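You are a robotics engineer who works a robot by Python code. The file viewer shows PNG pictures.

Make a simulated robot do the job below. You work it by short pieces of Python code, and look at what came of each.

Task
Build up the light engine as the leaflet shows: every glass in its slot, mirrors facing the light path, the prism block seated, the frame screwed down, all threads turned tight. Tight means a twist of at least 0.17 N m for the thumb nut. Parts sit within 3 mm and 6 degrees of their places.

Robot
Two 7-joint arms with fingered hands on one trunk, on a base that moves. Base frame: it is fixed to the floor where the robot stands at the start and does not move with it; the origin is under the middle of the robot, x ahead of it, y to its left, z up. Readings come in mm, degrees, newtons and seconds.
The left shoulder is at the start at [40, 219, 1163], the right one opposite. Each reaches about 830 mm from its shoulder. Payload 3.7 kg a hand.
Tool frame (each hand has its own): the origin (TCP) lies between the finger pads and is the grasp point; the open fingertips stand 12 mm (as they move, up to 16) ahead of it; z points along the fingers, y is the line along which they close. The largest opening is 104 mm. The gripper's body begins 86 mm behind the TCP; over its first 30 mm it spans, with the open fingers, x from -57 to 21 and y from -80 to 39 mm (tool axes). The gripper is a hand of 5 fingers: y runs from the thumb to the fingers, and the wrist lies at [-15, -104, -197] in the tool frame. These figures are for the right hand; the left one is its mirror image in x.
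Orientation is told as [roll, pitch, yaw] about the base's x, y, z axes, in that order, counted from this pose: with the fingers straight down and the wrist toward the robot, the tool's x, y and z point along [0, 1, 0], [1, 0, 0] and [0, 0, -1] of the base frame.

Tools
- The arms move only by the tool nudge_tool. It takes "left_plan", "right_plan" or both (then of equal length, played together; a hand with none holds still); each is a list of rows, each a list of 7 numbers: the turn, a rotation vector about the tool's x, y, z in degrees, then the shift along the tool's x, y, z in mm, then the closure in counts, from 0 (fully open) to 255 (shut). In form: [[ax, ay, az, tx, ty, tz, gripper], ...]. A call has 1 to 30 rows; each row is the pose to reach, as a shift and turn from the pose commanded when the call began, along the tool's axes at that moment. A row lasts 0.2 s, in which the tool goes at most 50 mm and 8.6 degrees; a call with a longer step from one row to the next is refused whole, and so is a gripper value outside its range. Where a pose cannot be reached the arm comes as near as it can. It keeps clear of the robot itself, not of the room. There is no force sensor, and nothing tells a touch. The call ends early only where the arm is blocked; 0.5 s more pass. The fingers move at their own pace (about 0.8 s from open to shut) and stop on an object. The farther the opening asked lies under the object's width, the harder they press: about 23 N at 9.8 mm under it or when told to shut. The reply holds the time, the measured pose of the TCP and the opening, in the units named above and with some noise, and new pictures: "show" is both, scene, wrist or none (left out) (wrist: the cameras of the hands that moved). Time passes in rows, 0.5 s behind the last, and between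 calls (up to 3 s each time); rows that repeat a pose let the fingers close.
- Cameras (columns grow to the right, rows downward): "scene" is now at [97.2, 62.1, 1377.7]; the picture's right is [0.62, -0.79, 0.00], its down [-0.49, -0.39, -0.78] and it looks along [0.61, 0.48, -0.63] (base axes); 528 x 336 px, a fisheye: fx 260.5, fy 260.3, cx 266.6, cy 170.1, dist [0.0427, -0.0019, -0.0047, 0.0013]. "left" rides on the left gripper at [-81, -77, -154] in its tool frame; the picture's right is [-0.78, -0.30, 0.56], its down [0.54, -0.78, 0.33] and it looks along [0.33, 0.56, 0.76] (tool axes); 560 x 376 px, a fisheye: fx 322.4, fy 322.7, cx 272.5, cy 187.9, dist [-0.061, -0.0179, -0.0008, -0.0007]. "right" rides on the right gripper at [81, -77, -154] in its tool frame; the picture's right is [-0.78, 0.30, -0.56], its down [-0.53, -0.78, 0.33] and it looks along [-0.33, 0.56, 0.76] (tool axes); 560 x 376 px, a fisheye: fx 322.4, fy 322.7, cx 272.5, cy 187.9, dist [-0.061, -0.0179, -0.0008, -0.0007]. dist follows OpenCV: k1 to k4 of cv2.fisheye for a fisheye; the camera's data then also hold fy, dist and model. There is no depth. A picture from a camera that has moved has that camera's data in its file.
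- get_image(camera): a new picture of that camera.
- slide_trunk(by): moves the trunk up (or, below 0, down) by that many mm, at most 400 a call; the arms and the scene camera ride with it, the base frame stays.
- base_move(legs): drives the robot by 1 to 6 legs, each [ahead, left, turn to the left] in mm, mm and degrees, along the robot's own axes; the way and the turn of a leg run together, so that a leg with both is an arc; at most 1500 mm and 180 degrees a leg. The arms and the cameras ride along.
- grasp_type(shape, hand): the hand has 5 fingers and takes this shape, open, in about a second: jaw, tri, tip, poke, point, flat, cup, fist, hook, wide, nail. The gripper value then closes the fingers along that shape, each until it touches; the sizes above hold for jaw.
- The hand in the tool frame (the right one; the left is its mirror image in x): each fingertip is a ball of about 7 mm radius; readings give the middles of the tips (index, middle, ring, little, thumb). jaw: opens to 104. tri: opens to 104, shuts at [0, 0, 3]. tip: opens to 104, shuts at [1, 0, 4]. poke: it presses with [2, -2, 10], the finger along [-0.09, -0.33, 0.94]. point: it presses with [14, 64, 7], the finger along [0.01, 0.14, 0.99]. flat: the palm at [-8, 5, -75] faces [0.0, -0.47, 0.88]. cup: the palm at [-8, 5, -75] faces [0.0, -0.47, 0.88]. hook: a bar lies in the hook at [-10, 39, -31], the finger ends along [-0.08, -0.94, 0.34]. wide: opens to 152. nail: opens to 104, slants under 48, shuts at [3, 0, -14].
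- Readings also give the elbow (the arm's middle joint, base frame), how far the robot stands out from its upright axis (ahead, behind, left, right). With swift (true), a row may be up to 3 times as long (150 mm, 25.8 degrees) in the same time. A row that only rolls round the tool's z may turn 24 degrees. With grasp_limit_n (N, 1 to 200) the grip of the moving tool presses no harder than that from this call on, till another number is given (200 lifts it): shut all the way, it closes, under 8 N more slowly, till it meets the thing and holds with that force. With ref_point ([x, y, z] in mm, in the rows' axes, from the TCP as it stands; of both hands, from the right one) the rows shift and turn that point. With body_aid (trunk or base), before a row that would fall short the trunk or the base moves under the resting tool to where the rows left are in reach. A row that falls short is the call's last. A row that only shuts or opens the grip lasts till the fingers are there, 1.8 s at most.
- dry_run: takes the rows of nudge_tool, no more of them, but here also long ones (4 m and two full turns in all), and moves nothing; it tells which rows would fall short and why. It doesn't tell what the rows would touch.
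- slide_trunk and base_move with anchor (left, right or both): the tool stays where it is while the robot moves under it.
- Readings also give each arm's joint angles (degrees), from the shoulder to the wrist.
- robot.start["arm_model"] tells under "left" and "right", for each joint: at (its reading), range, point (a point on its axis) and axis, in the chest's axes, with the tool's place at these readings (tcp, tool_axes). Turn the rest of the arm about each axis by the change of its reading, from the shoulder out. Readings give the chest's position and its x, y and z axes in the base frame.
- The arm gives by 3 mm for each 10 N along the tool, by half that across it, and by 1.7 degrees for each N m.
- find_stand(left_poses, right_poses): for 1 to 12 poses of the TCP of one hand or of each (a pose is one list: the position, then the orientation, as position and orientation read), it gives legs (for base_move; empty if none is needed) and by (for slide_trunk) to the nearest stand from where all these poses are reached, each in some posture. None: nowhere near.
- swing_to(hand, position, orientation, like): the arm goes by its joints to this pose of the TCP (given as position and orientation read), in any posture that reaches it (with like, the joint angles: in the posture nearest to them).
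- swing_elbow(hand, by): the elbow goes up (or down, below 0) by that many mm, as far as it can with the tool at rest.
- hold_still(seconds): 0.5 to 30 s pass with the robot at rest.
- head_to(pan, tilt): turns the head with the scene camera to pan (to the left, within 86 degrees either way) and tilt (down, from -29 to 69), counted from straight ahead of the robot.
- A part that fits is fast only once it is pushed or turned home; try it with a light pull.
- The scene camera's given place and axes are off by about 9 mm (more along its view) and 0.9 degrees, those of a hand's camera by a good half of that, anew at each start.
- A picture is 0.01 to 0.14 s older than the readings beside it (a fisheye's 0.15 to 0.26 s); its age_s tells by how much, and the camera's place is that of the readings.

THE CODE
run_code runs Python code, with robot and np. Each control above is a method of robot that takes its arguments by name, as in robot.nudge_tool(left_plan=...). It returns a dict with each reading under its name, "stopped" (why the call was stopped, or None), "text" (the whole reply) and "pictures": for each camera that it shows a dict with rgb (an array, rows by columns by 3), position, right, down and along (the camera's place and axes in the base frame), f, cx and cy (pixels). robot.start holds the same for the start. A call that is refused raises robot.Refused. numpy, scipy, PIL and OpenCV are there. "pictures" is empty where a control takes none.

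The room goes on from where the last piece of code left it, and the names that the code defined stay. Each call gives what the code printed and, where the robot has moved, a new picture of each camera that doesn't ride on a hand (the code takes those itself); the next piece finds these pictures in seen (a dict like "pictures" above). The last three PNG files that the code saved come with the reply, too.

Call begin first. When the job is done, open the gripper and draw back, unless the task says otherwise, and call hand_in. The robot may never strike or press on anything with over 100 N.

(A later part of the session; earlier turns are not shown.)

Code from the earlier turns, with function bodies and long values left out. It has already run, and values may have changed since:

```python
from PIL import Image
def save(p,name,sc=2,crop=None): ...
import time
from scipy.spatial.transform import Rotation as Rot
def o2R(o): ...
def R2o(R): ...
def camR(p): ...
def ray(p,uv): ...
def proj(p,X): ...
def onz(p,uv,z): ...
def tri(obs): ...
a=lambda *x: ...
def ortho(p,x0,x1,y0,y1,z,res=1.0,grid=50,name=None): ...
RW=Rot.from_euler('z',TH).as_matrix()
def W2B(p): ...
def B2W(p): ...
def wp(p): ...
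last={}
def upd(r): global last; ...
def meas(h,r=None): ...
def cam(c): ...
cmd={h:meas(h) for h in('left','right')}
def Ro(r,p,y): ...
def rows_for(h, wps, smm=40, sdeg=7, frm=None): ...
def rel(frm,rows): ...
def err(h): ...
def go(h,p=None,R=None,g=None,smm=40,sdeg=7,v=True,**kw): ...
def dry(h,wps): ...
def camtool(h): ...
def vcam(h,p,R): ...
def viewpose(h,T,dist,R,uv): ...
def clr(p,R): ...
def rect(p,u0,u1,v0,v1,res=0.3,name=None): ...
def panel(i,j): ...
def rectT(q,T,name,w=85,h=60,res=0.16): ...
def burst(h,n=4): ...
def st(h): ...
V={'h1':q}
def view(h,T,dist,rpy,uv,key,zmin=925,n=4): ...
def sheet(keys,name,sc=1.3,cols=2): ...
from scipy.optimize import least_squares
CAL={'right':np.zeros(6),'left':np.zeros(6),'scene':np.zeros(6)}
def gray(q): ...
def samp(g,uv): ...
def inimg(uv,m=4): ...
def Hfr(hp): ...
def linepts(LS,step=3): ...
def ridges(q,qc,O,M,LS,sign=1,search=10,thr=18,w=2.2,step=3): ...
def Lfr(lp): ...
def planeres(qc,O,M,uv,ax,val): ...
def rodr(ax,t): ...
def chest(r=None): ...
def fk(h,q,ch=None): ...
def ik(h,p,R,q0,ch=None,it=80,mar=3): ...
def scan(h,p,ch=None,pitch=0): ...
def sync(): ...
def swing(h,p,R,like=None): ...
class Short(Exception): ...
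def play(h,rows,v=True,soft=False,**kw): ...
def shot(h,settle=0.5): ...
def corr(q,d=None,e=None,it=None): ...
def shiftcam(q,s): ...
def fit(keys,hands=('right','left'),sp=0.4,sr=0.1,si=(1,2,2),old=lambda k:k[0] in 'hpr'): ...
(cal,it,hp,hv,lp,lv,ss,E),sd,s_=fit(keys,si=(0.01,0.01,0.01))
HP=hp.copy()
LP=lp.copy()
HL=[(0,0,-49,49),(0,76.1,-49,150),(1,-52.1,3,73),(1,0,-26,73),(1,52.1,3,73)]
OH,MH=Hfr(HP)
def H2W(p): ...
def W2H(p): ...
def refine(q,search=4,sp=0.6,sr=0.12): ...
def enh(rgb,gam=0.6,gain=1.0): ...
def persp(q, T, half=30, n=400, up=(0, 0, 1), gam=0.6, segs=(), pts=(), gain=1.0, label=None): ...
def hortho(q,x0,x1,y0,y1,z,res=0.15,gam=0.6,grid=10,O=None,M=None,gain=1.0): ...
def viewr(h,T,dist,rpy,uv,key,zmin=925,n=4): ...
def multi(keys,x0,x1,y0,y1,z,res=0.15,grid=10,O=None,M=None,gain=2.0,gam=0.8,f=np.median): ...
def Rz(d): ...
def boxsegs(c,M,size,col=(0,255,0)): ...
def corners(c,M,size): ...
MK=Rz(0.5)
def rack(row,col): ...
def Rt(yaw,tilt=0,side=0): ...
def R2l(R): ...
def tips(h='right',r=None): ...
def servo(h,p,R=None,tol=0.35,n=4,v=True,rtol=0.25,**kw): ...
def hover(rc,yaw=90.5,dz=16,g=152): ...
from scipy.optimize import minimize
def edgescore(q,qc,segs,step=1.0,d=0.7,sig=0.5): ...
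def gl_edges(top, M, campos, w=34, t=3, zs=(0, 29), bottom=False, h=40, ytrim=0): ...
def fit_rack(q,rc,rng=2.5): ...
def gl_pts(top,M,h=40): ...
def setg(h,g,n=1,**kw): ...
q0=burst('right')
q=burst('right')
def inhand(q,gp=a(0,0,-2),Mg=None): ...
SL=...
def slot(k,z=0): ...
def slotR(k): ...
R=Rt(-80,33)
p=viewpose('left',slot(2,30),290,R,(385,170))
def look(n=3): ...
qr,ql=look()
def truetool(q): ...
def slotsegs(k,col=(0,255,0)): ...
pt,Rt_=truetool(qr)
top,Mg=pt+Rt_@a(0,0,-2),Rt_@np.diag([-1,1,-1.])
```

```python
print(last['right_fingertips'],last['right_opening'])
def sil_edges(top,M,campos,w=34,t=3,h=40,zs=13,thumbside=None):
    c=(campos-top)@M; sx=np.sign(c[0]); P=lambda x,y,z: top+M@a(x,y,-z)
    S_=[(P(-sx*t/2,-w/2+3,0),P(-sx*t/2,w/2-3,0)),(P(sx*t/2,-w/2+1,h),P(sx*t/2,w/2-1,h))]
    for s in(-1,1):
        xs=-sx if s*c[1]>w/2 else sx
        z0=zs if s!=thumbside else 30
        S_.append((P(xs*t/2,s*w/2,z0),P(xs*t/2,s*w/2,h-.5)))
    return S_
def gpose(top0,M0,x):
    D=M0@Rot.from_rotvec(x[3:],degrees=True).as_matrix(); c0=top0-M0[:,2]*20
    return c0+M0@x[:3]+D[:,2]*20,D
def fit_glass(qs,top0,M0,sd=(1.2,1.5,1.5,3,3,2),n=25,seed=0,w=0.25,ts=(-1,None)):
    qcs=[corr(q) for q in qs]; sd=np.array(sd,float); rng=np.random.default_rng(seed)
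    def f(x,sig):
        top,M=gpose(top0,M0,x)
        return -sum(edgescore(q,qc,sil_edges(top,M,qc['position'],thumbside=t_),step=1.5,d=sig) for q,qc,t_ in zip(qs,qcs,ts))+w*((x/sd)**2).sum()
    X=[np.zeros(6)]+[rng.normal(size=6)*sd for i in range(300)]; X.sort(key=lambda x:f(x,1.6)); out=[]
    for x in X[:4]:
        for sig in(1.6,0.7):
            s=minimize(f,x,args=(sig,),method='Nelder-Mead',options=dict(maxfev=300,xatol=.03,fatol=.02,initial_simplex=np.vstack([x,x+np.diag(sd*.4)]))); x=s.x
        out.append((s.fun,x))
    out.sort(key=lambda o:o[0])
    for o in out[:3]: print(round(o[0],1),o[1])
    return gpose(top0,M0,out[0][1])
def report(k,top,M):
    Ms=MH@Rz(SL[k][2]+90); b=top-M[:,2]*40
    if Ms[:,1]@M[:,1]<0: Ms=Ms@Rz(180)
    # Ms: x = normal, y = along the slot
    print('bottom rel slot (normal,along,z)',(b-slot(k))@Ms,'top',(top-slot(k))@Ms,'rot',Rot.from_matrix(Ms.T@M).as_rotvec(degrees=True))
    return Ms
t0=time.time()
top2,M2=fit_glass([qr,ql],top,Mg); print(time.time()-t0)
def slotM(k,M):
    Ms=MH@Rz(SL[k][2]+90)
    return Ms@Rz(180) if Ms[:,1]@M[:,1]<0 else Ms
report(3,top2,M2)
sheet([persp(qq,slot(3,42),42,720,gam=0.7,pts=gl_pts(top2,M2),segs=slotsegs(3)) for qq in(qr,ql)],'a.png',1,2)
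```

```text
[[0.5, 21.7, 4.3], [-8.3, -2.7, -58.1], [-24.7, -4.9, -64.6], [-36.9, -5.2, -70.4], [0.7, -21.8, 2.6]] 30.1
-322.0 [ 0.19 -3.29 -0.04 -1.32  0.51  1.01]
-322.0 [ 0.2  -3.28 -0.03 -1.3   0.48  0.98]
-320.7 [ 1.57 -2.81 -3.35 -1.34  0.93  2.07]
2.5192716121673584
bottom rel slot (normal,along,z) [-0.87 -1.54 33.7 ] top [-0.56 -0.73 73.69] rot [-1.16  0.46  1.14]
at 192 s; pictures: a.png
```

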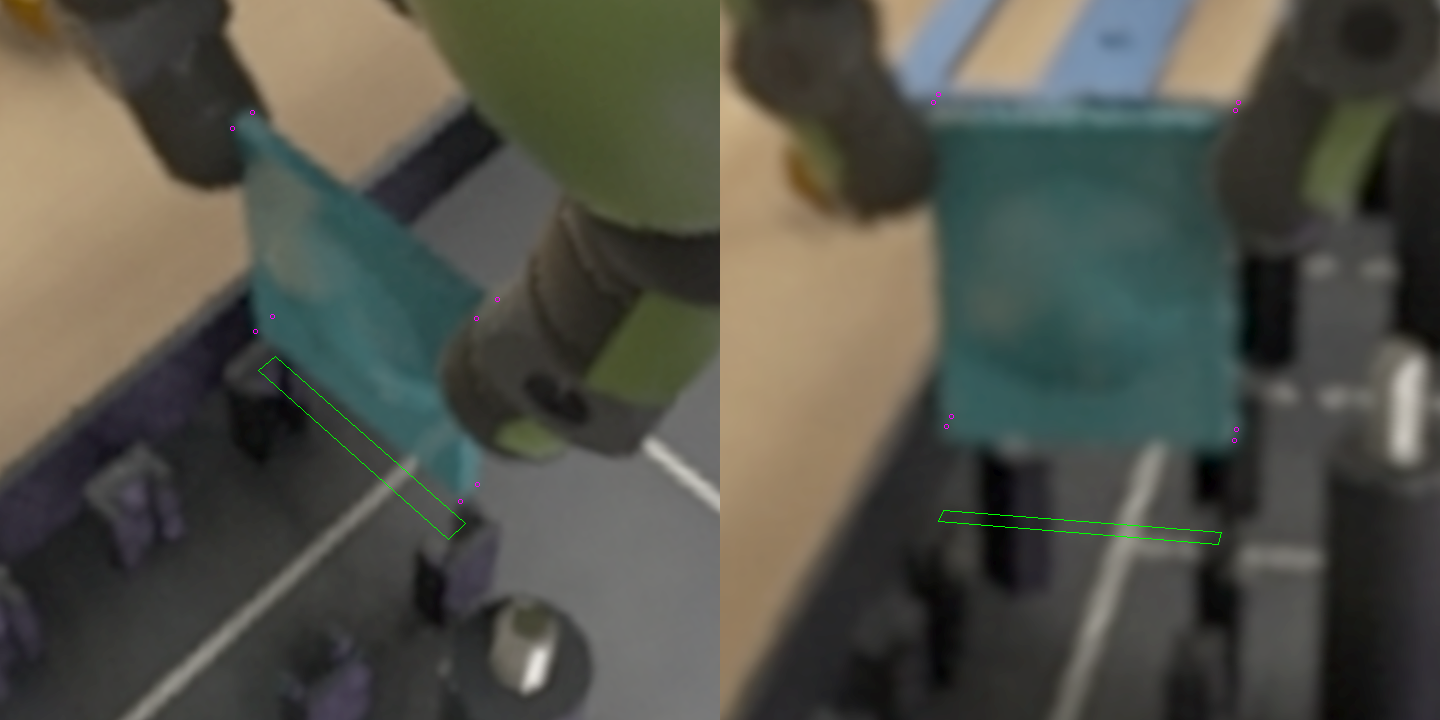

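```python
def crop(q,c=(260,260),r=60,sc=6,gam=0.7):
    return np.array(Image.fromarray(enh(q['rgb'],gam)).crop((c[0]-r,c[1]-r,c[0]+r,c[1]+r)).resize((2*r*sc,2*r*sc),Image.LANCZOS))
sheet([crop(q),crop(qr)],'a.png',1,2)
for qq in(q0,q,qr,V['f2'],V['g1'],V['h1']):
    p_,R_=qq['tool']; print(R_.T@(qq['position']-p_),Rot.from_matrix(R_.T@camR(qq)).as_rotvec(degrees=True))
```

```text
[  83.42  -76.09 -154.93] [-38.68  38.59 143.68]
[  81.76  -76.74 -155.78] [-38.65  38.54 143.75]
[  81.8   -79.79 -153.1 ] [-38.67  38.56 143.59]
[  82.5   -77.76 -154.51] [-38.47  38.51 143.6 ]
[  82.2   -74.72 -156.13] [-38.62  38.53 143.69]
[  81.83  -80.2  -155.25] [-38.71  38.52 143.72]
at 192 s; pictures: a.png
```

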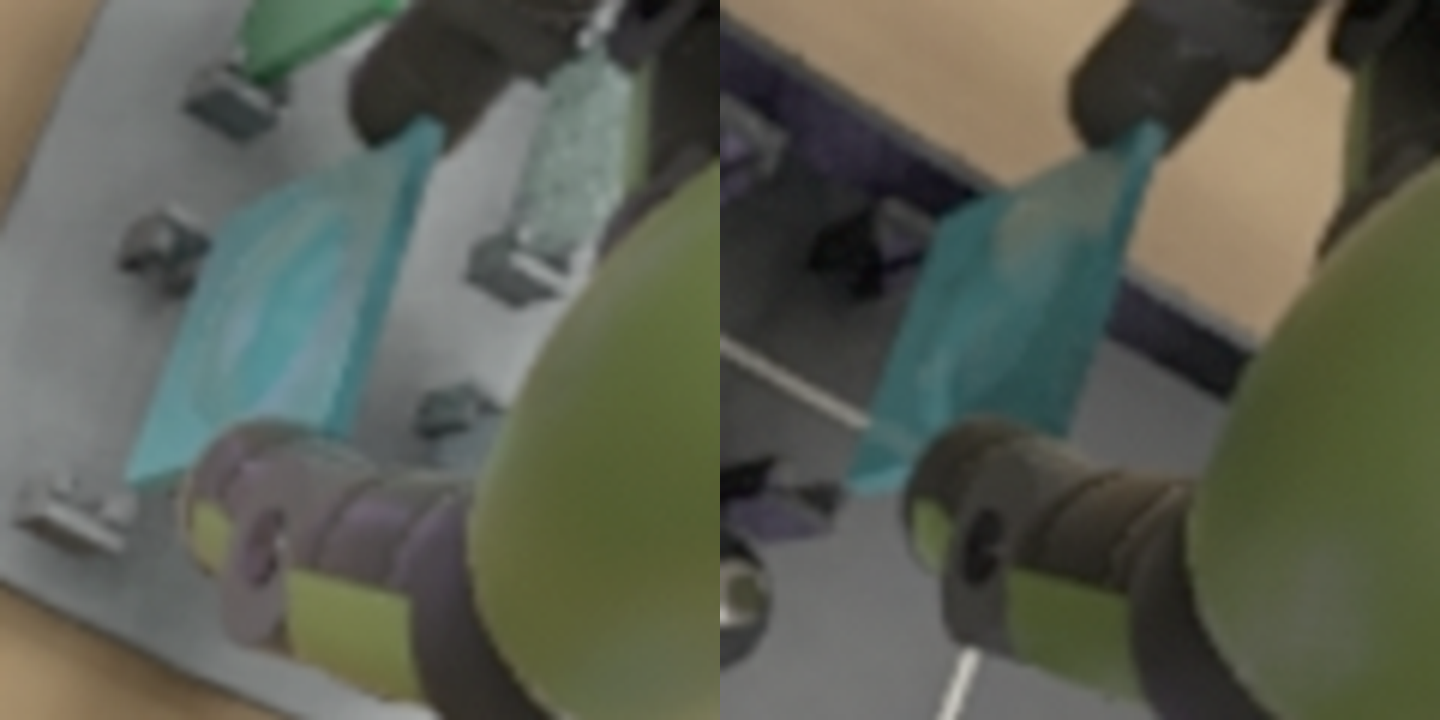

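```python
OFF={};CM={};CR={}
for h in('right','left'):
    qs=[v for v in list(V.values())+[q0,q,qr,ql] if v['h']==h]
    A=np.vstack([np.hstack([v['tool'][1],np.eye(3)]) for v in qs]); b=np.concatenate([v['position']-v['tool'][0] for v in qs])
    x=np.linalg.lstsq(A,b,rcond=None)[0]; r_=(b-A@x).reshape(-1,3); print(h,x,r_.std(0))
    OFF[h]=x[3:]; CM[h]=x[:3]; CR[h]=Rot.from_matrix([v['tool'][1].T@camR(v) for v in qs]).mean().as_matrix()
    ks=[k for k in V if V[k]['h']==h and 'e' in V[k]]
    ee=np.array([camR(V[k])@V[k]['e'][:3] for k in ks]); rr=np.array([V[k]['position']-V[k]['tool'][0]-V[k]['tool'][1]@x[:3]-x[3:] for k in ks])
    print('corr',[np.corrcoef(ee[:,i],rr[:,i])[0,1] for i in range(3)],ee.std(0),rr.std(0))
```

```text
right [  81.42  -77.07 -153.63   -1.05    1.01    1.33] [0.83 0.74 0.99]
corr [np.float64(-0.7916381075339343), np.float64(0.15367070752601986), np.float64(-0.6410239907523733)] [0.5  0.34 0.43] [0.84 0.82 1.07]
left [ -80.75  -77.81 -154.21    1.59   -0.05    0.28] [0.84 0.74 0.53]
corr [np.float64(-0.4928546764141081), np.float64(-0.017578195203373295), np.float64(-0.06468450680764429)] [0.64 0.4  0.34] [0.95 0.62 0.55]
at 192 s; pictures: none, as the robot has not moved
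```

```python
CM={'right':a(81.2,-77.1,-153.8),'left':a(-81,-77.3,-154)}
def meas(h,r=None):
    r=r or last
    return B2W(r[h+'_position'])+OFF[h],RW.T@o2R(r[h+'_orientation'])
for h in OFF: cmd[h]=(cmd[h][0]+OFF[h],cmd[h][1])
def truetool(q):
    h=q['h']; qc=corr(q); d=CAL[h]; Mg=camR(qc)@Rot.from_rotvec(d[3:],degrees=True).as_matrix().T
    pg=qc['position']-Mg@d[:3]; R=Mg@CR[h].T
    return pg-R@CM[h],R
OL,MLf=Lfr(LP)
LL=[(0,u,18,270) for u in(135,lv[1])]+[(1,v,2,400) for v in lv[2:]]
def refine(q,search=3,sp=0.55,sr=0.08):
    q.pop('e',None); hax=np.array([l[0] for l in HL]); hv=np.array([l[1] for l in HL]); lax=np.array([l[0] for l in LL]); lv_=np.array([l[1] for l in LL])
    uv,I,sh=ridges(q,corr(q),OH,MH,HL,search=search,step=2,w=2.8,thr=15)
    uv2,I2,sh2=ridges(q,corr(q),OL,MLf,LL,sign=-1,thr=9,w=2.8,step=6,search=3)
    if len(uv2)<25: uv2,I2=uv2[:0],I2[:0]
    if len(uv)+len(uv2)<25: print('few lines',len(uv)); return None
    def res(e):
        qc=corr(q,e=e); o=[]
        if len(uv): o.append(planeres(qc,OH,MH,uv,hax[I],hv[I])/0.4)
        if len(uv2): o.append(planeres(qc,OL,MLf,uv2,lax[I2],lv_[I2])/0.6)
        o=np.concatenate(o); o=np.sign(o)*np.sqrt(np.log1p(o**2))
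        return np.r_[o,e/a(sp,sp,sp,sr,sr,sr)]
    s=least_squares(res,np.zeros(6)); q['e']=s.x; return s.x,np.bincount(I,minlength=5),len(uv2)
print(refine(qr),refine(ql))
pt,Rt_=truetool(qr); print(W2H(pt),R2o(Rt_),W2H(cmd['right'][0]))
def gl0(q,dz=-2):
    pt,Rt_=truetool(q); return pt+Rt_@a(0,0,dz),Rt_@np.diag([-1,1,-1.])
top2,M2=fit_glass([qr,ql],*gl0(qr)); report(3,top2,M2)
sheet([persp(qq,slot(3,42),42,720,gam=0.7,pts=gl_pts(top2,M2),segs=slotsegs(3)) for qq in(qr,ql)],'a.png',1,2)
```

```text
(array([ 0.37, -1.34, -0.07,  0.09,  0.07, -0.03]), array([ 0, 44, 12, 18, 24]), 107) (array([ 0.53, -1.35,  0.02,  0.05,  0.04, -0.02]), array([32, 63,  0,  0, 10]), 31)
[75.7  89.52 71.17] [-0.06 -0.15  0.65] [75.01 89.02 73.33]
-325.6 [ 0.41 -1.12  1.38 -1.35  0.35  1.01]
-325.6 [ 0.41 -1.19  1.37 -0.89  0.33  1.09]
-325.6 [ 0.42 -1.18  1.35 -0.97  0.33  1.07]
bottom rel slot (normal,along,z) [-1.19 -1.84 34.55] top [-1.   -1.   74.54] rot [-1.2   0.29  1.14]
at 192 s; pictures: a.png
```

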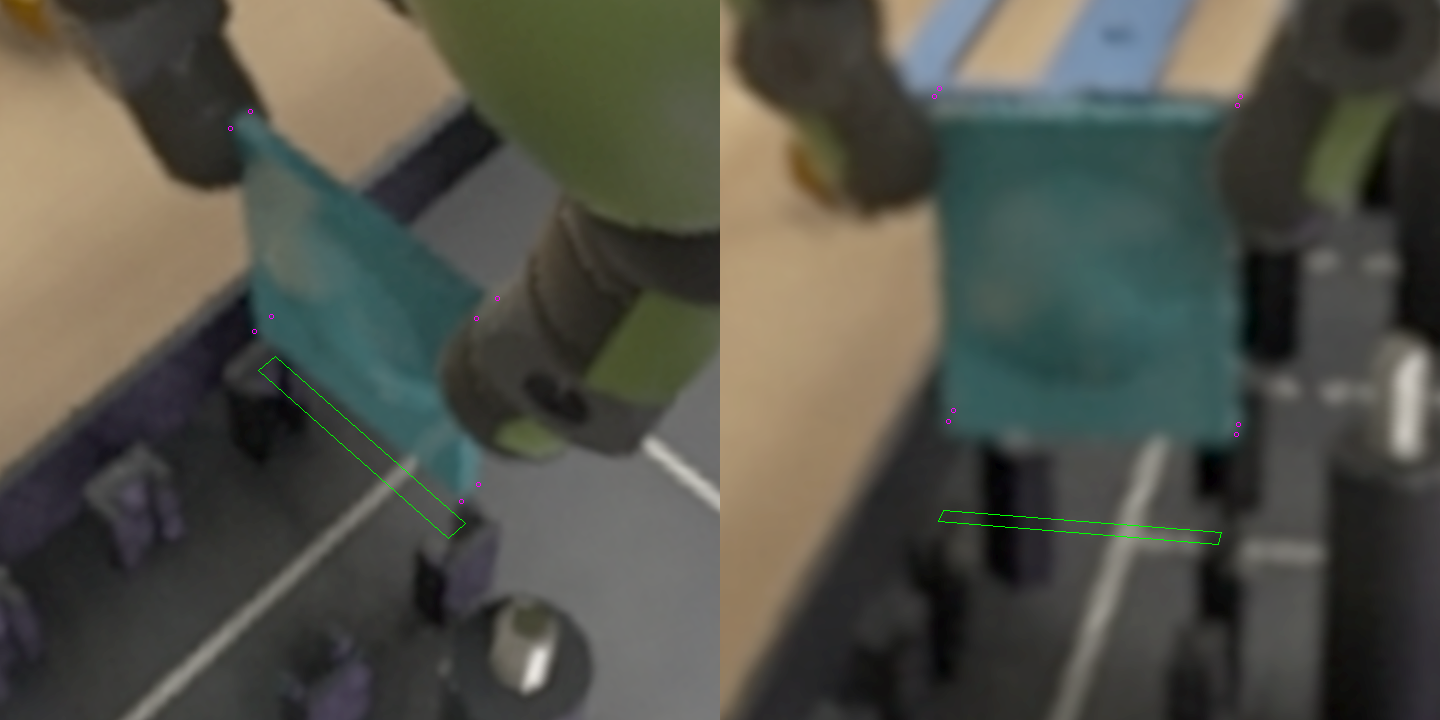

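```python
def align(k,top,M,z,rg=0.8,extra=(0,0,0),smm=5):
    Ms=slotM(k,M); b=top-M[:,2]*40
    D=Rot.from_rotvec(Rot.from_matrix(Ms@M.T).as_rotvec()*rg).as_matrix()
    p,R=cmd['right']; go('right',slot(k,z)+Ms@a(*extra)+D@(p-b),D@R,smm=smm)
def check(k,zc,init=None,half=38,**kw):
    global qr,ql,top2,M2,GH
    qr,ql=look(); pt,Rt_=truetool(qr); print('tool in H',W2H(pt),'cmd',W2H(cmd['right'][0]))
    t0_,M0_=gl0(qr) if init is None else (pt+Rt_@init[0],Rt_@init[1])
    top2,M2=fit_glass([qr,ql],t0_,M0_,**kw); report(k,top2,M2); GH=(Rt_.T@(top2-pt),Rt_.T@M2); print('in hand',GH[0],Rot.from_matrix(np.diag([-1,1,-1.])@GH[1]).as_rotvec(degrees=True))
    sheet([persp(qq,slot(k,zc),half,720,gam=0.65,pts=gl_pts(top2,M2),segs=slotsegs(k)) for qq in(qr,ql)],'a.png',1,2)
align(3,top2,M2,24)
check(3,35)
```

```text
right p [654.01 643.15 920.83] o [-0.2 -0.8 -0.3] err [-0.62  0.11  0.22] [0.02 0.16 0.09] open 30.1 q [  91    0 -113   90   51  -72  105] elb [ 524.  357. 1234.] t 193.2
R (array([-0.4 , -0.11,  0.8 ,  0.  , -0.  , -0.05]), array([ 0, 43, 13, 18, 23]), 116) 
L (array([ 0.51, -1.4 ,  0.01,  0.05,  0.04, -0.02]), array([32, 53,  0,  0,  9]), 32)
tool in H [76.46 88.88 62.45] cmd [76.19 87.98 62.79]
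-318.0 [ 1.09 -0.31 -0.22 -2.42  0.82  0.92]
-317.8 [ 1.06 -0.52 -0.21 -1.61  0.77  1.28]
-317.8 [ 1.06 -0.51 -0.2  -1.63  0.77  1.23]
bottom rel slot (normal,along,z) [ 0.04 -0.18 24.25] top [ 0.49  0.89 64.23] rot [-1.54  0.64  0.09]
in hand [-1.36  0.53 -1.76] [-2.42  0.82  0.92]
at 194 s; pictures: scene, a.png
```

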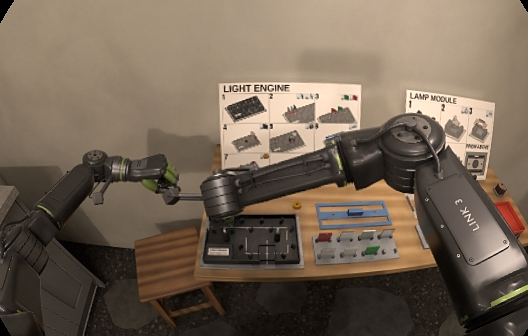

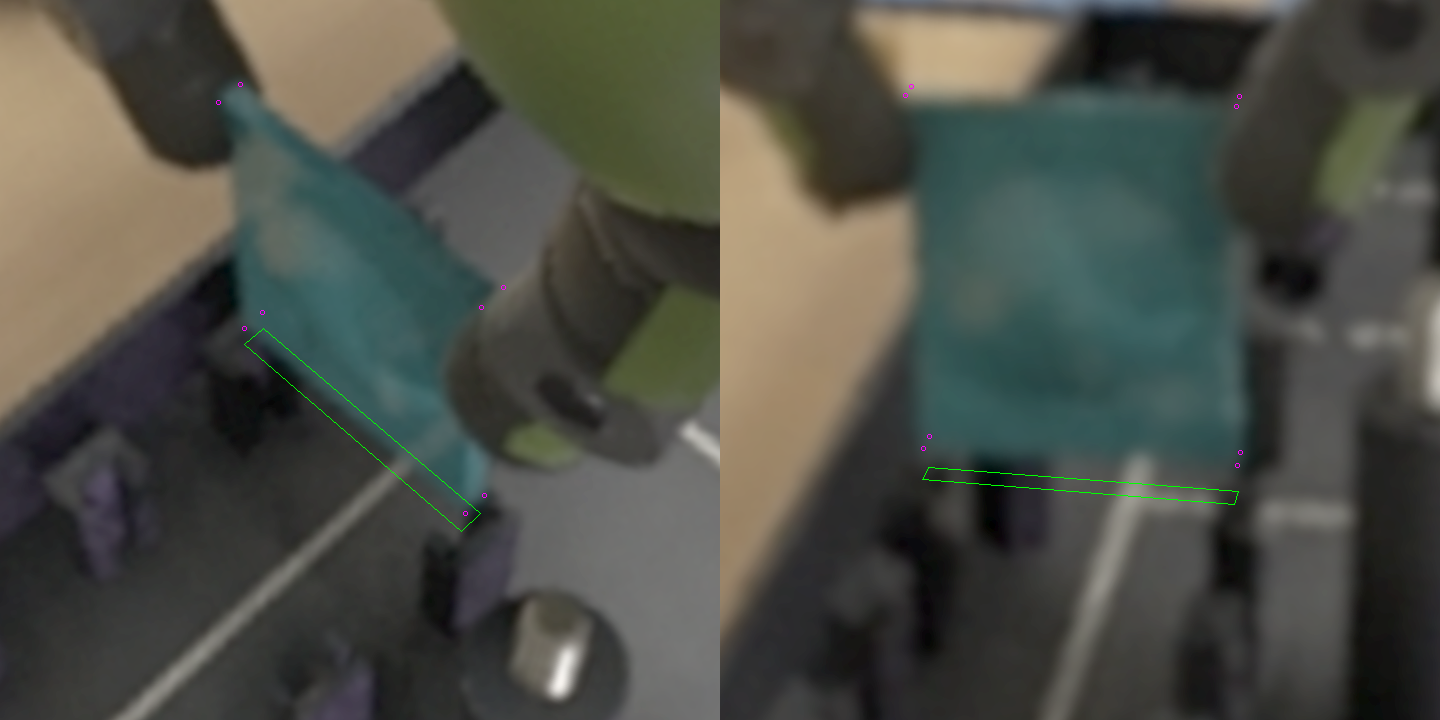

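```python
align(3,top2,M2,23,rg=0.6)
go('right',cmd['right'][0]+a(0,0,-9),smm=1.5)
check(3,28,init=GH)
print(last['right_fingertips'])
```

```text
right p [654.72 643.13 920.03] o [-0.7 -1.7 -0.4] err [ 0.53 -0.22  0.67] [-0.11  0.19  0.03] open 30.1 q [  91   -1 -114   90   50  -73  106] elb [ 522.  362. 1230.] t 194.7
right p [654.18 644.65 912.03] o [-0.9 -1.8 -0.3] err [-0.01  1.3   1.67] [-0.31  0.09  0.12] open 30.1 q [  90   -1 -114   89   49  -72  106] elb [ 524.  364. 1224.] t 196.2
R (array([-0.62,  0.48, -0.78,  0.04,  0.03,  0.04]), array([ 0, 41, 12, 16, 20]), 113) 
L (array([ 0.56, -1.33,  0.  ,  0.06,  0.03, -0.03]), array([35, 47,  0,  0,  8]), 26)
tool in H [76.05 89.23 51.98] cmd [75.75 88.28 52.54]
-292.9 [-0.31  0.42  0.51 -2.85  0.27 -1.  ]
-292.5 [-0.31  0.2   0.52 -2.14  0.3  -0.84]
-292.4 [-0.33  0.08  0.52 -1.61  0.16 -0.62]
bottom rel slot (normal,along,z) [-0.31 -0.54 14.32] top [-0.09  1.88 54.25] rot [-3.46  0.29 -0.94]
in hand [-1.14  1.97 -2.19] [-5.29  1.04 -0.07]
[[0.5, 21.7, 4.3], [-8.3, -2.7, -58.1], [-24.7, -4.9, -64.6], [-36.9, -5.2, -70.4], [0.7, -21.8, 2.6]]
at 197 s; pictures: scene, a.png
```

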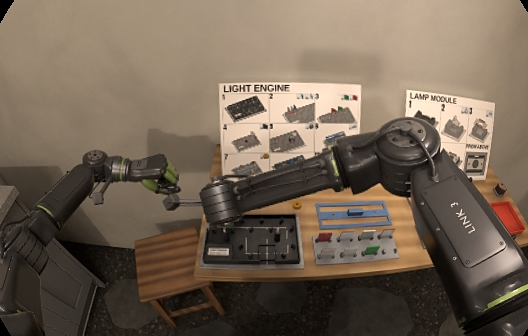

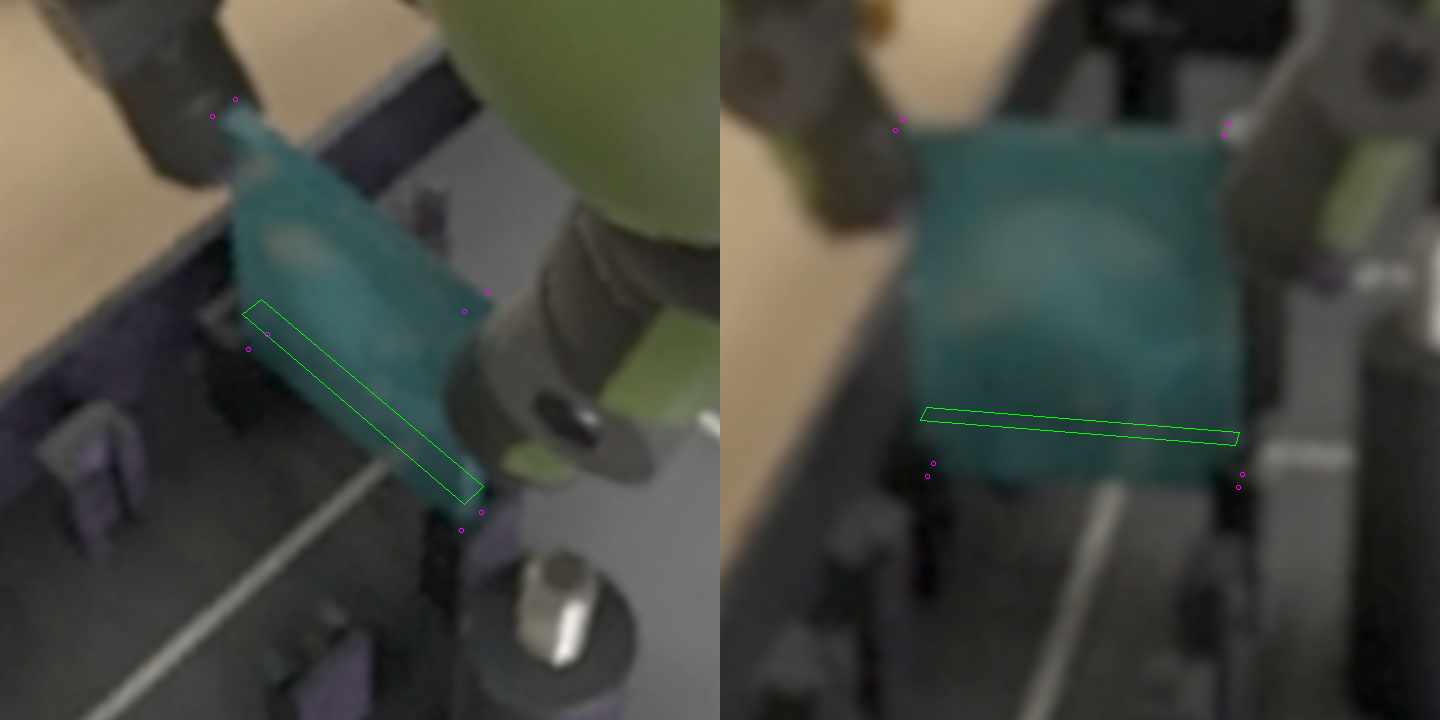

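```python
GH0=(a(-1.2,0.5,-1.8),np.diag([-1,1,-1.])@Rot.from_rotvec([-2.4,0.8,0.5],degrees=True).as_matrix())
go('right',cmd['right'][0]+a(-0.3,0,-8),smm=1.5); print(last['right_fingertips'])
go('right',cmd['right'][0]+a(0,0,-6),smm=1.5); print(last['right_fingertips'])
check(3,22,init=GH0,sd=(.7,.7,1.5,1.5,1.5,1))
```

```text
right p [654.25 643.32 902.93] o [-0.9 -1.8 -0.3] err [ 0.36 -0.03  0.57] [-0.31  0.09  0.12] open 29.7 q [  86   -1 -112   88   46  -74  104] elb [ 526.  358. 1208.] t 199.0
[[0.5, 21.7, 4.3], [-8.3, -2.7, -58.1], [-24.7, -4.9, -64.6], [-36.9, -5.2, -70.4], [0.7, -21.8, 2.6]]
right p [652.06 643.   896.63] o [-0.9 -1.8 -0.3] err [-1.83 -0.35  0.27] [-0.31  0.09  0.12] open 29.7 q [  86   -1 -112   88   45  -74  105] elb [ 523.  359. 1208.] t 200.0
[[0.5, 21.7, 4.3], [-8.3, -2.7, -58.1], [-24.7, -4.9, -64.6], [-36.9, -5.2, -70.4], [0.7, -21.8, 2.6]]
R (array([-0.33,  0.82, -0.1 , -0.  ,  0.08, -0.02]), array([ 0, 44, 12, 19, 18]), 113) 
L (array([ 0.55, -1.34, -0.09,  0.05,  0.02, -0.05]), array([35, 56,  0,  0,  7]), 27)
tool in H [75.52 89.59 38.45] cmd [75.45 88.28 38.54]
-237.5 [-0.3  -0.71  1.29 -2.85  0.23  0.  ]
-237.5 [-0.31 -0.71  1.29 -2.84  0.22 -0.02]
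-237.5 [-0.28 -0.7   1.26 -2.96  0.24 -0.11]
bottom rel slot (normal,along,z) [-0.84 -2.2   1.61] top [-0.62  0.2  41.54] rot [-3.44  0.29 -0.32]
in hand [-0.99  0.84 -3.05] [-5.25  1.02  0.52]
at 201 s; pictures: scene, a.png
```

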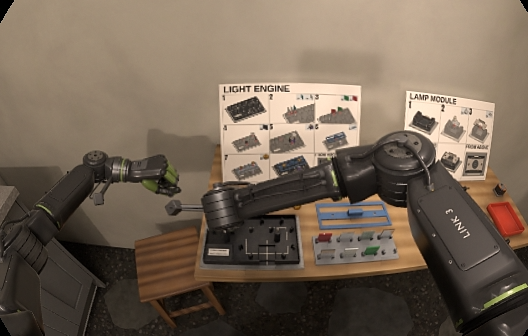

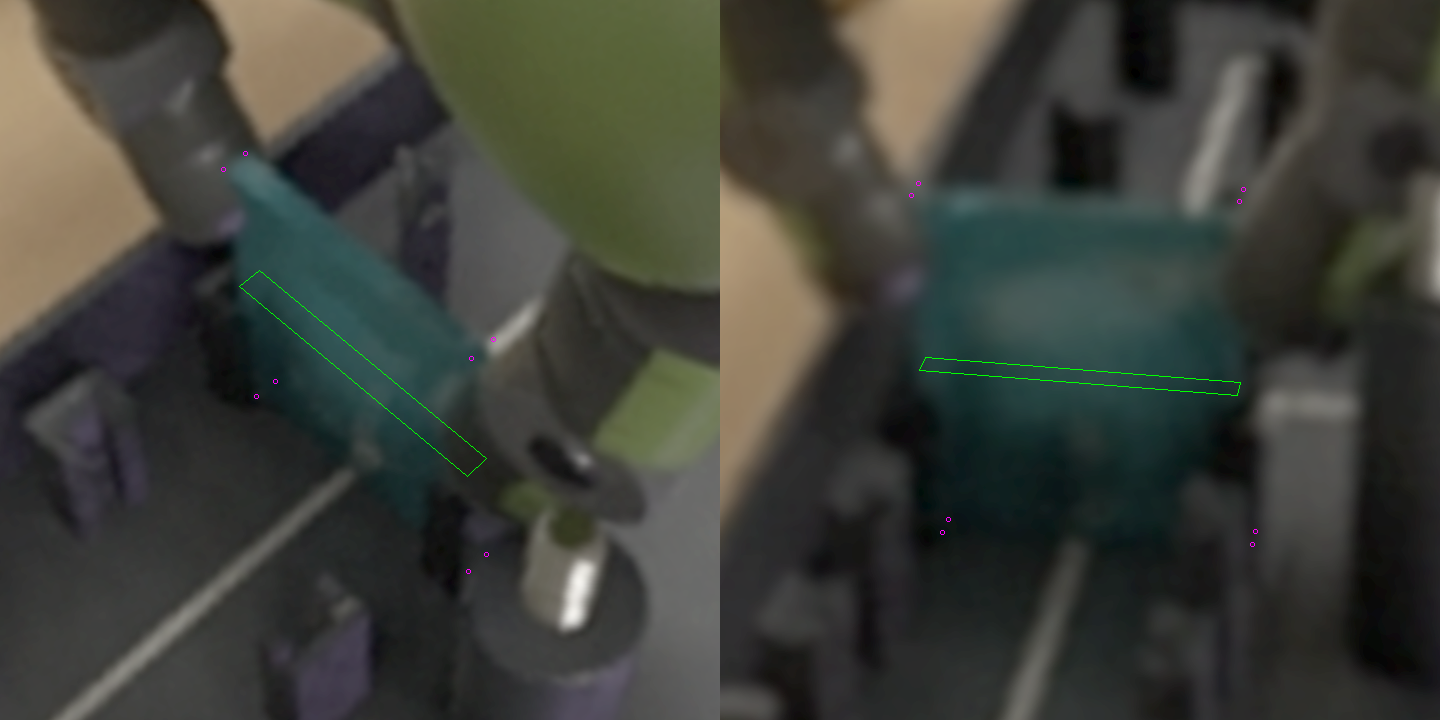

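```python
go('right',cmd['right'][0]+a(0.2,-0.5,-1.2),smm=1.5)
setg('right',160,2)
go('right',cmd['right'][0]+a(0,0,22),smm=4); print(last['right_fingertips'])
go('right',cmd['right'][0]+a(0,-10,35),smm=10)
def seated(k): 
    M=MH@Rz(SL[k][2]+90); return slot(k,40),M
def showseat(ks,qs=None,half=38,n=720,gam=0.65):
    qs=qs or look()
    sheet([persp(qq,slot(k,22),half,n,gam=gam,pts=gl_pts(*seated(k))) for k in ks for qq in qs],'a.png',1,len(qs)); return qs
qs=showseat([3])
```

```text
right p [654.22 642.61 895.93] o [-0.7 -1.9 -0.2] err [ 0.13 -0.24  0.77] [-0.11 -0.01  0.23] open 30.3 q [  86   -1 -112   88   45  -74  105] elb [ 524.  361. 1204.] t 201.5
open 38.3 [ 0.4 26.3  4.5] [ -0.1 -27.2   2.9] [ 0.28 -0.57  0.27]
right p [654.22 641.49 918.13] o [-0.7 -1.8 -0.3] err [ 0.14 -1.36  0.97] [-0.11  0.09  0.13] open 38.5 q [  88    0 -110   90   47  -75  104] elb [ 525.  357. 1217.] t 204.6
[[0.4, 26.3, 4.5], [-8.2, -3.1, -48.0], [-24.3, -7.0, -55.5], [-35.8, -7.5, -62.5], [-0.1, -27.2, 2.9]]
right p [652.85 632.19 952.63] o [-0.7 -1.8 -0.3] err [-1.23 -0.66  0.47] [-0.11  0.09  0.13] open 38.5 q [  92    3 -108   94   50  -77  102] elb [ 525.  339. 1241.] t 205.8
R (array([-1.11,  0.09,  0.04, -0.01,  0.04,  0.07]), array([ 6, 44, 11, 23, 33]), 101) 
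L (array([ 0.56, -1.38,  0.  ,  0.04,  0.03, -0.03]), array([35, 56,  0,  0,  9]), 28)
at 207 s; pictures: scene, a.png
```

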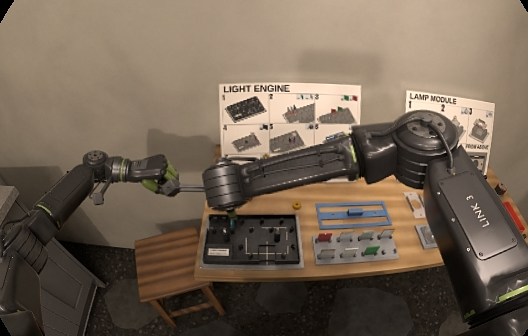

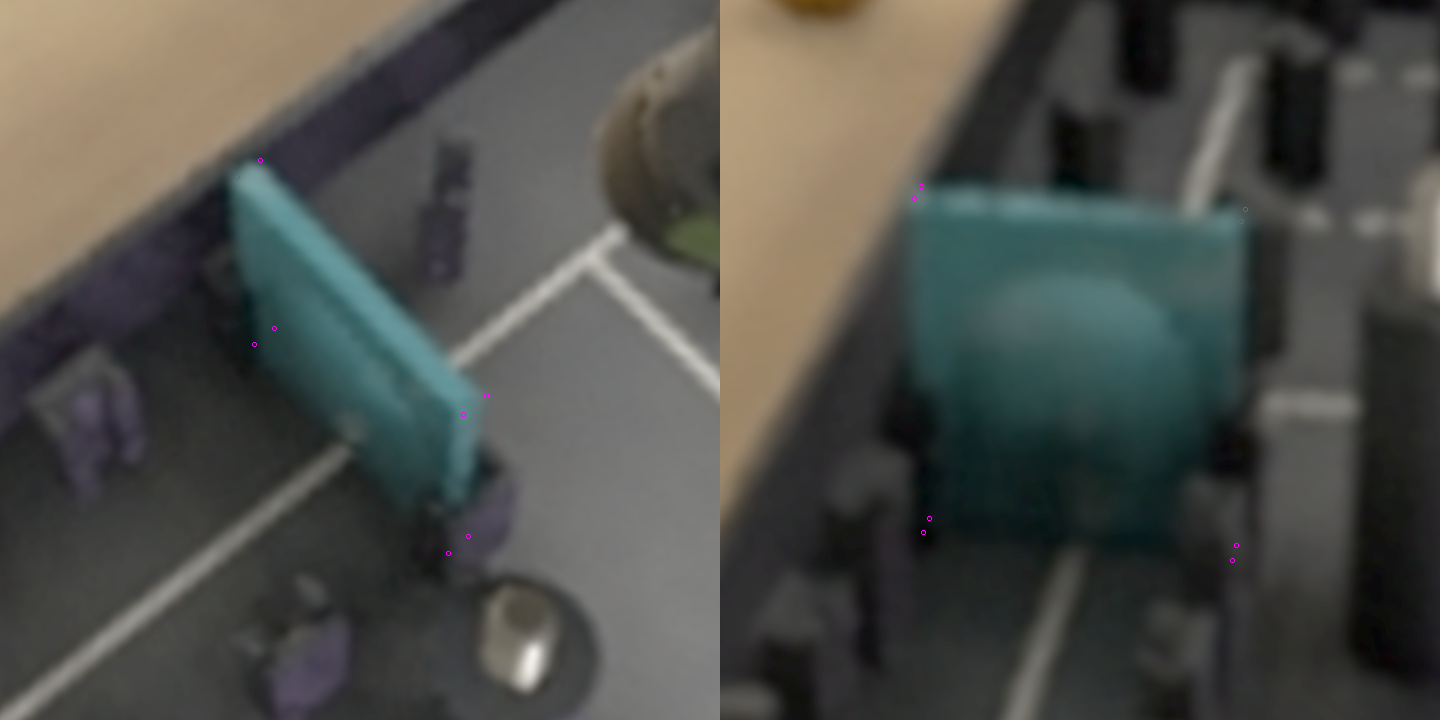

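```python
def to_rack(rc,yaw=90.5):
    p=cmd['right'][0]; go('right',a(p[0],p[1],max(p[2],985)),v=False,smm=20)
    T=rack(*rc); R=Ro(0,0,yaw)
    go('right',a(600,470,1000),Ro(0,0,45),g=152,v=False)
    go('right',T+a(0,0,70),R,v=False); go('right',T+a(0,0,16),smm=12)
    return aim(rc)
def aim(rc):
    q=burst('right'); Tg=fit_rack(q,rc,1.5); pt,Rt_=truetool(q); ft=q['ft']; mid=pt+Rt_@((ft[0]+ft[4])/2)
    print('fit-model',Tg-rack(*rc),'tool-cmd',pt-cmd['right'][0],'glass-tcp',Tg-pt,'glass-tips',Tg-mid,'model-cmd',rack(*rc)-cmd['right'][0],ft[[0,4]].ravel())
    sheet([persp(q,rack(*rc),40,700,gam=0.9,pts=gl_pts(Tg,MK)+[pt+Rt_@ft[0],pt+Rt_@ft[4]])],'a.png',1,1)
    return q
q=to_rack((1,2))
```

```text
right p [612.51 293.88 911.03] o [ 0.2 -0.2 90.6] err [ 0.21 -0.72  0.03] [0.2 0.2 0.1] open 41.0 q [  86   60 -108   89  128  -55  -81] elb [ 383.   73. 1220.] t 213.7
fit-model [ 1.22 -0.12  0.  ] tool-cmd [ 0.91  0.28 -1.42] glass-tcp [  0.32  -0.4  -14.58] glass-tips [  0.12   0.05 -11.17] model-cmd [  0.   0. -16.] [  0.   28.4   4.   -0.4 -29.3   2.8]
at 214 s; pictures: scene, a.png
```

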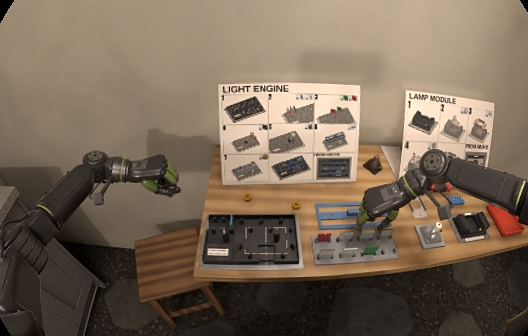

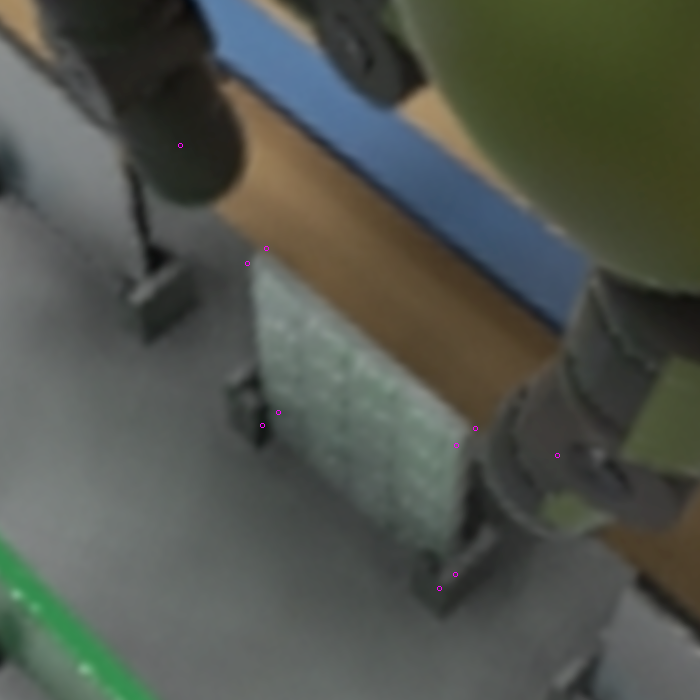

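```python
def pick(rc,d=(0,0),dz=-17.5,F=6):
    go('right',cmd['right'][0]+a(d[0],d[1],dz),smm=4); q1=burst('right',2); print(q1['ft'][[0,4]].ravel())
    setg('right',255,2,grasp_limit_n=F); upd(robot.hold_still(seconds=0.5))
    go('right',cmd['right'][0]+a(0,0,20),smm=4); q2=burst('right',2); print(q2['ft'][[0,4]].ravel())
    sheet([persp(q1,rack(*rc),45,700,gam=0.9),persp(q2,truetool(q2)[0]-a(0,0,10),45,700,gam=0.9,pts=gl_pts(*gl0(q2)))],'a.png',1,2)
pick((1,2),(0.2,0))
```

```text
right p [613.01 294.4  894.03] o [ 0.2 -0.2 90.6] err [ 0.51 -0.2   0.53] [0.2 0.2 0.1] open 41.0 q [  83   59 -108   87  128  -54  -82] elb [ 386.   74. 1207.] t 215.4
[  0.   28.4   4.   -0.4 -29.3   2.8]
open 23.4 [ 0.8 15.9  2.8] [ -2.1 -15.3   1.4] [3.18 0.54 0.63]
right p [612.24 294.64 913.73] o [ 0.2 -0.1 90.6] err [-0.26  0.04  0.23] [0.1 0.2 0.1] open 0.0 q [  86   60 -107   89  128  -56  -80] elb [ 378.   71. 1215.] t 220.2
[ 1.7  4.7  4.4 -0.2 -6.3  3.3]
at 221 s; pictures: scene, a.png
```

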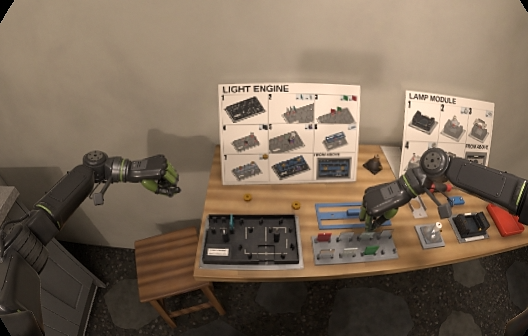

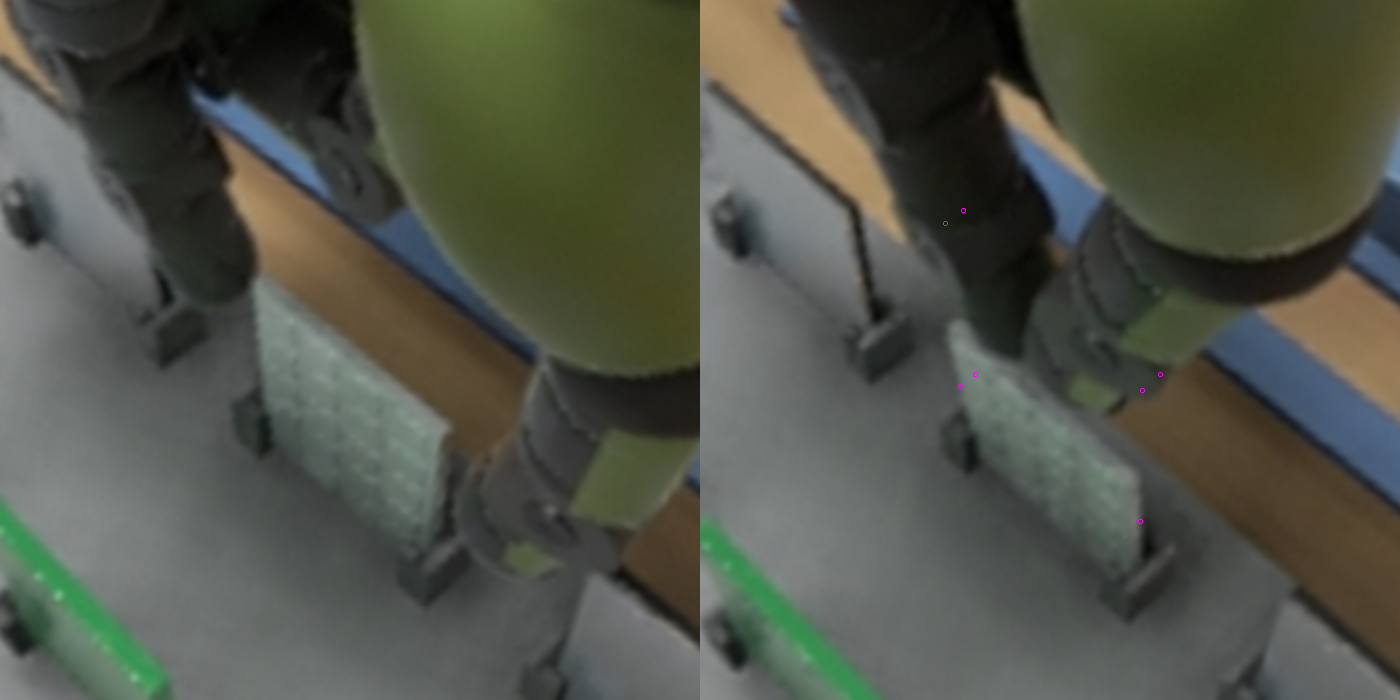

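```python
go('right',cmd['right'][0]+a(0,0,20),smm=8)
setg('right',152,1)
view('right',(612,294,880),215,(0,0,90),(215,245),'m1',zmin=905)
view('right',(612,294,880),215,(0,0,135),(215,245),'m2',zmin=905)
view('right',(612,294,880),215,(0,0,45),(215,245),'m3',zmin=905)
sheet([persp(V[k],rack(1,2)-a(0,0,18),36,500,gam=0.9,pts=gl_pts(rack(1,2),MK)) for k in('m1','m2','m3') if k in V]+[persp(V[k],rack(1,2)-a(0,0,18),36,500,gam=0.9,pts=gl_pts(rack(1,2),MK)) for k in('k3','k4','k1')],'a.png',1,3)
```

```text
right p [612.41 295.02 933.83] o [ 0.2 -0.1 90.6] err [-0.09  0.42  0.33] [0.1 0.2 0.1] open 0.0 q [  88   61 -106   91  127  -58  -78] elb [ 374.   66. 1224.] t 221.7
open 40.7 [-0.1 28.7  3.6] [ -0.6 -29.1   2.9] [0.02 0.5  0.13]
right p [633.19 298.7  918.33] o [ 0.3 -0.2 90.1] err [-1.07  0.48  0.05] [0.2 0.3 0.1] open 41.3 q [  87   57 -108   84  130  -57  -81] elb [ 399.   82. 1216.] t 223.7
right p [625.57 313.38 917.23] o [ -0.1   0.  135.2] err [ 0.81  0.66 -1.05] [ 0.07 -0.07  0.2 ] open 41.3 q [  86   42 -106   70  129  -84 -115] elb [ 455.  137. 1211.] t 226.3
right p [629.55 281.88 919.03] o [ 0.2 -0.2 45.1] err [-1.17  0.63  0.75] [0.28 0.   0.1 ] open 41.3 q [  98   67 -122  105   96  -28  -14] elb [ 346.   50. 1243.] t 229.8
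at 230 s; pictures: scene, a.png
```

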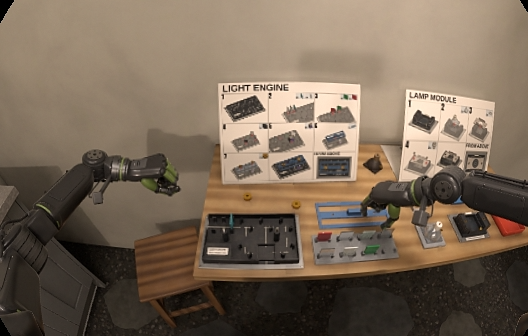

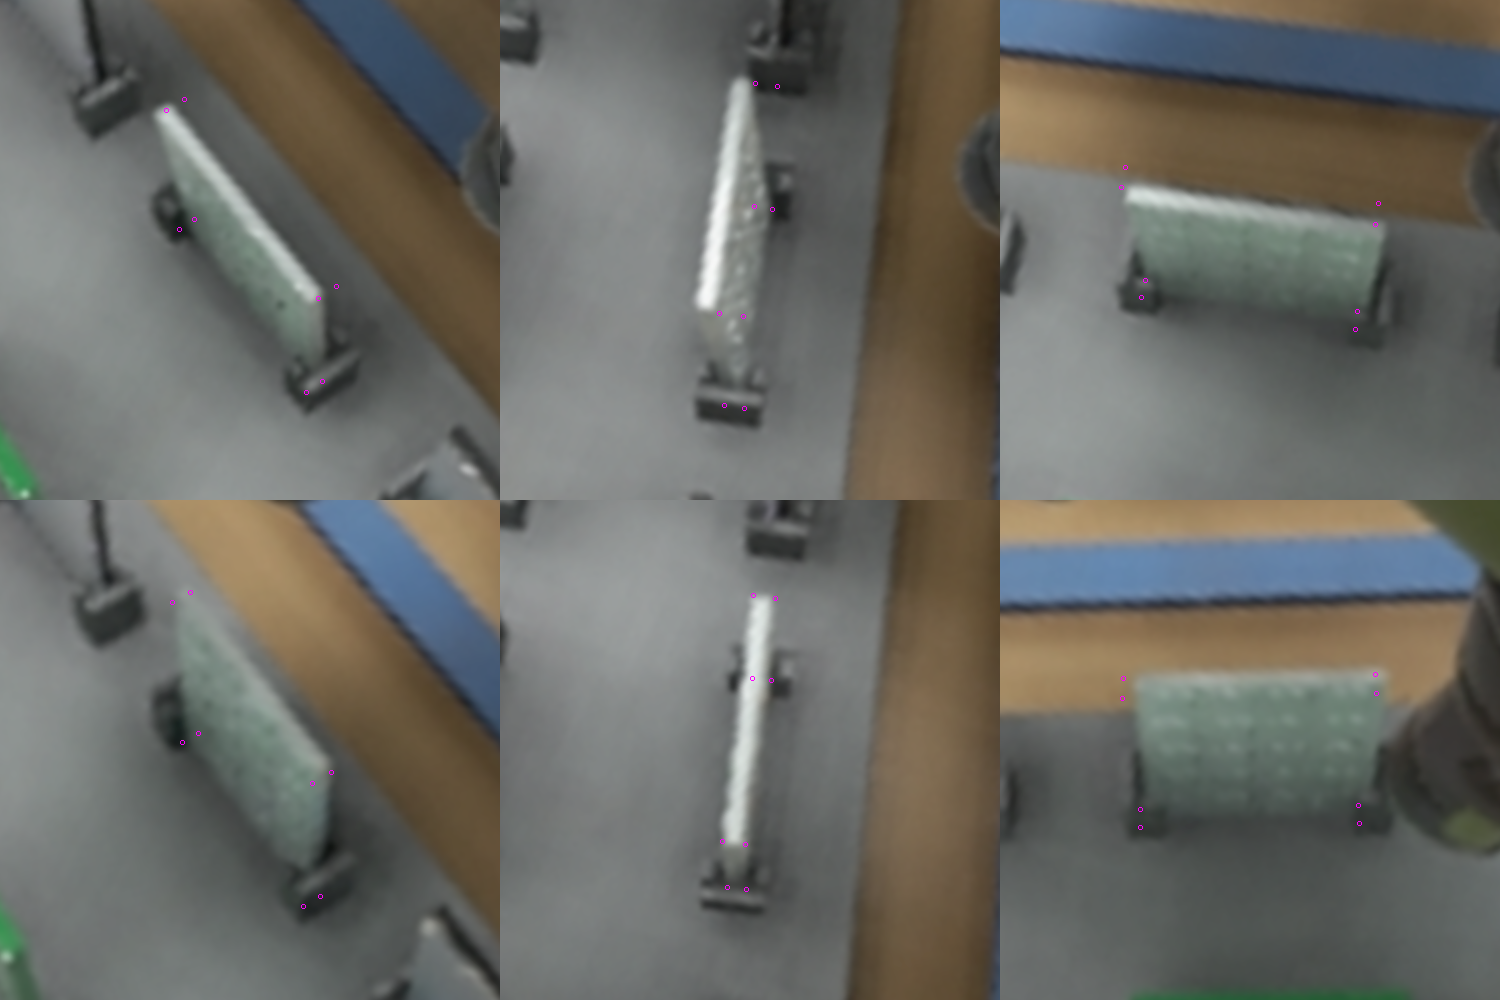

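```python
T=rack(1,2)+a(-3.3,0,0)
go('right',T+a(0,0,45),Ro(0,0,90.5),v=False); go('right',T+a(0,0,16),smm=10)
pL0,RL0=cmd['left'][0].copy(),cmd['left'][1].copy()
R=Rt(-91,28); p=viewpose('left',T,300,R,(385,170)); print(p,ray(vcam('left',p,R),a(385,170)),dry('left',[(a(690,780,1000),R),(p,R)]))
```

```text
right p [609.29 295.18 912.43] o [ 0.   0.  90.6] err [0.29 0.57 1.43] [0.  0.  0.1] open 41.3 q [  87   61 -108   90  127  -55  -80] elb [ 380.   66. 1216.] t 232.8
[687.02 401.18 963.41] [ 0.   -0.82 -0.57] every row is in reach
left fingertips at the last pose, as now bent (base frame): [[594.0, 547.0, 1013.0], [609.0, 551.0, 1012.0], [624.0, 559.0, 1015.0], [635.0, 563.0, 1018.0], [587.0, 507.0, 990.0]]
at 233 s; pictures: scene
```

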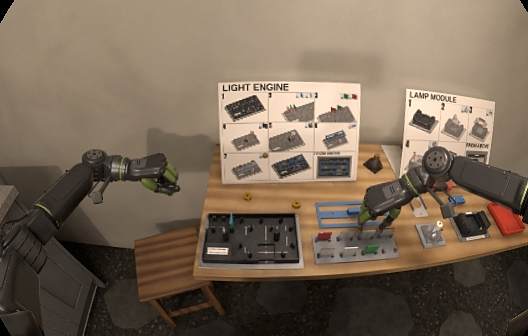

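```python
go('left',a(690,780,1000),R,v=False); go('left',p)
def along(T,half=30,zc=0):
    ql=burst('left',5); qr=burst('right',4); pt,Rt_=truetool(qr); ft=qr['ft']
    print('tool',pt,'cmd',cmd['right'][0],ft[[0,4]].ravel())
    tp=[pt+Rt_@ft[0],pt+Rt_@ft[4]]
    sheet([persp(qq,T+a(0,0,zc),half,720,gam=0.6,pts=gl_pts(T,MK)[1::2]+tp) for qq in(qr,ql)],'a.png',1,2); return qr,ql
qr,ql=along(T,36,5)
```

```text
left p [688.66 400.41 965.48] o [ -0.1 -28.3 -90.6] err [ 1.65 -0.77  2.08] [-0.3   0.09  0.35] open 95.9 q [ 66   8 -75  60 121 -45 -67] elb [ 497.  801. 1114.] t 237.3
tool [609.17 293.29 908.47] cmd [609.  294.6 911. ] [ -0.1  28.7   3.6  -0.6 -29.1   2.9]
at 238 s; pictures: scene, a.png
```

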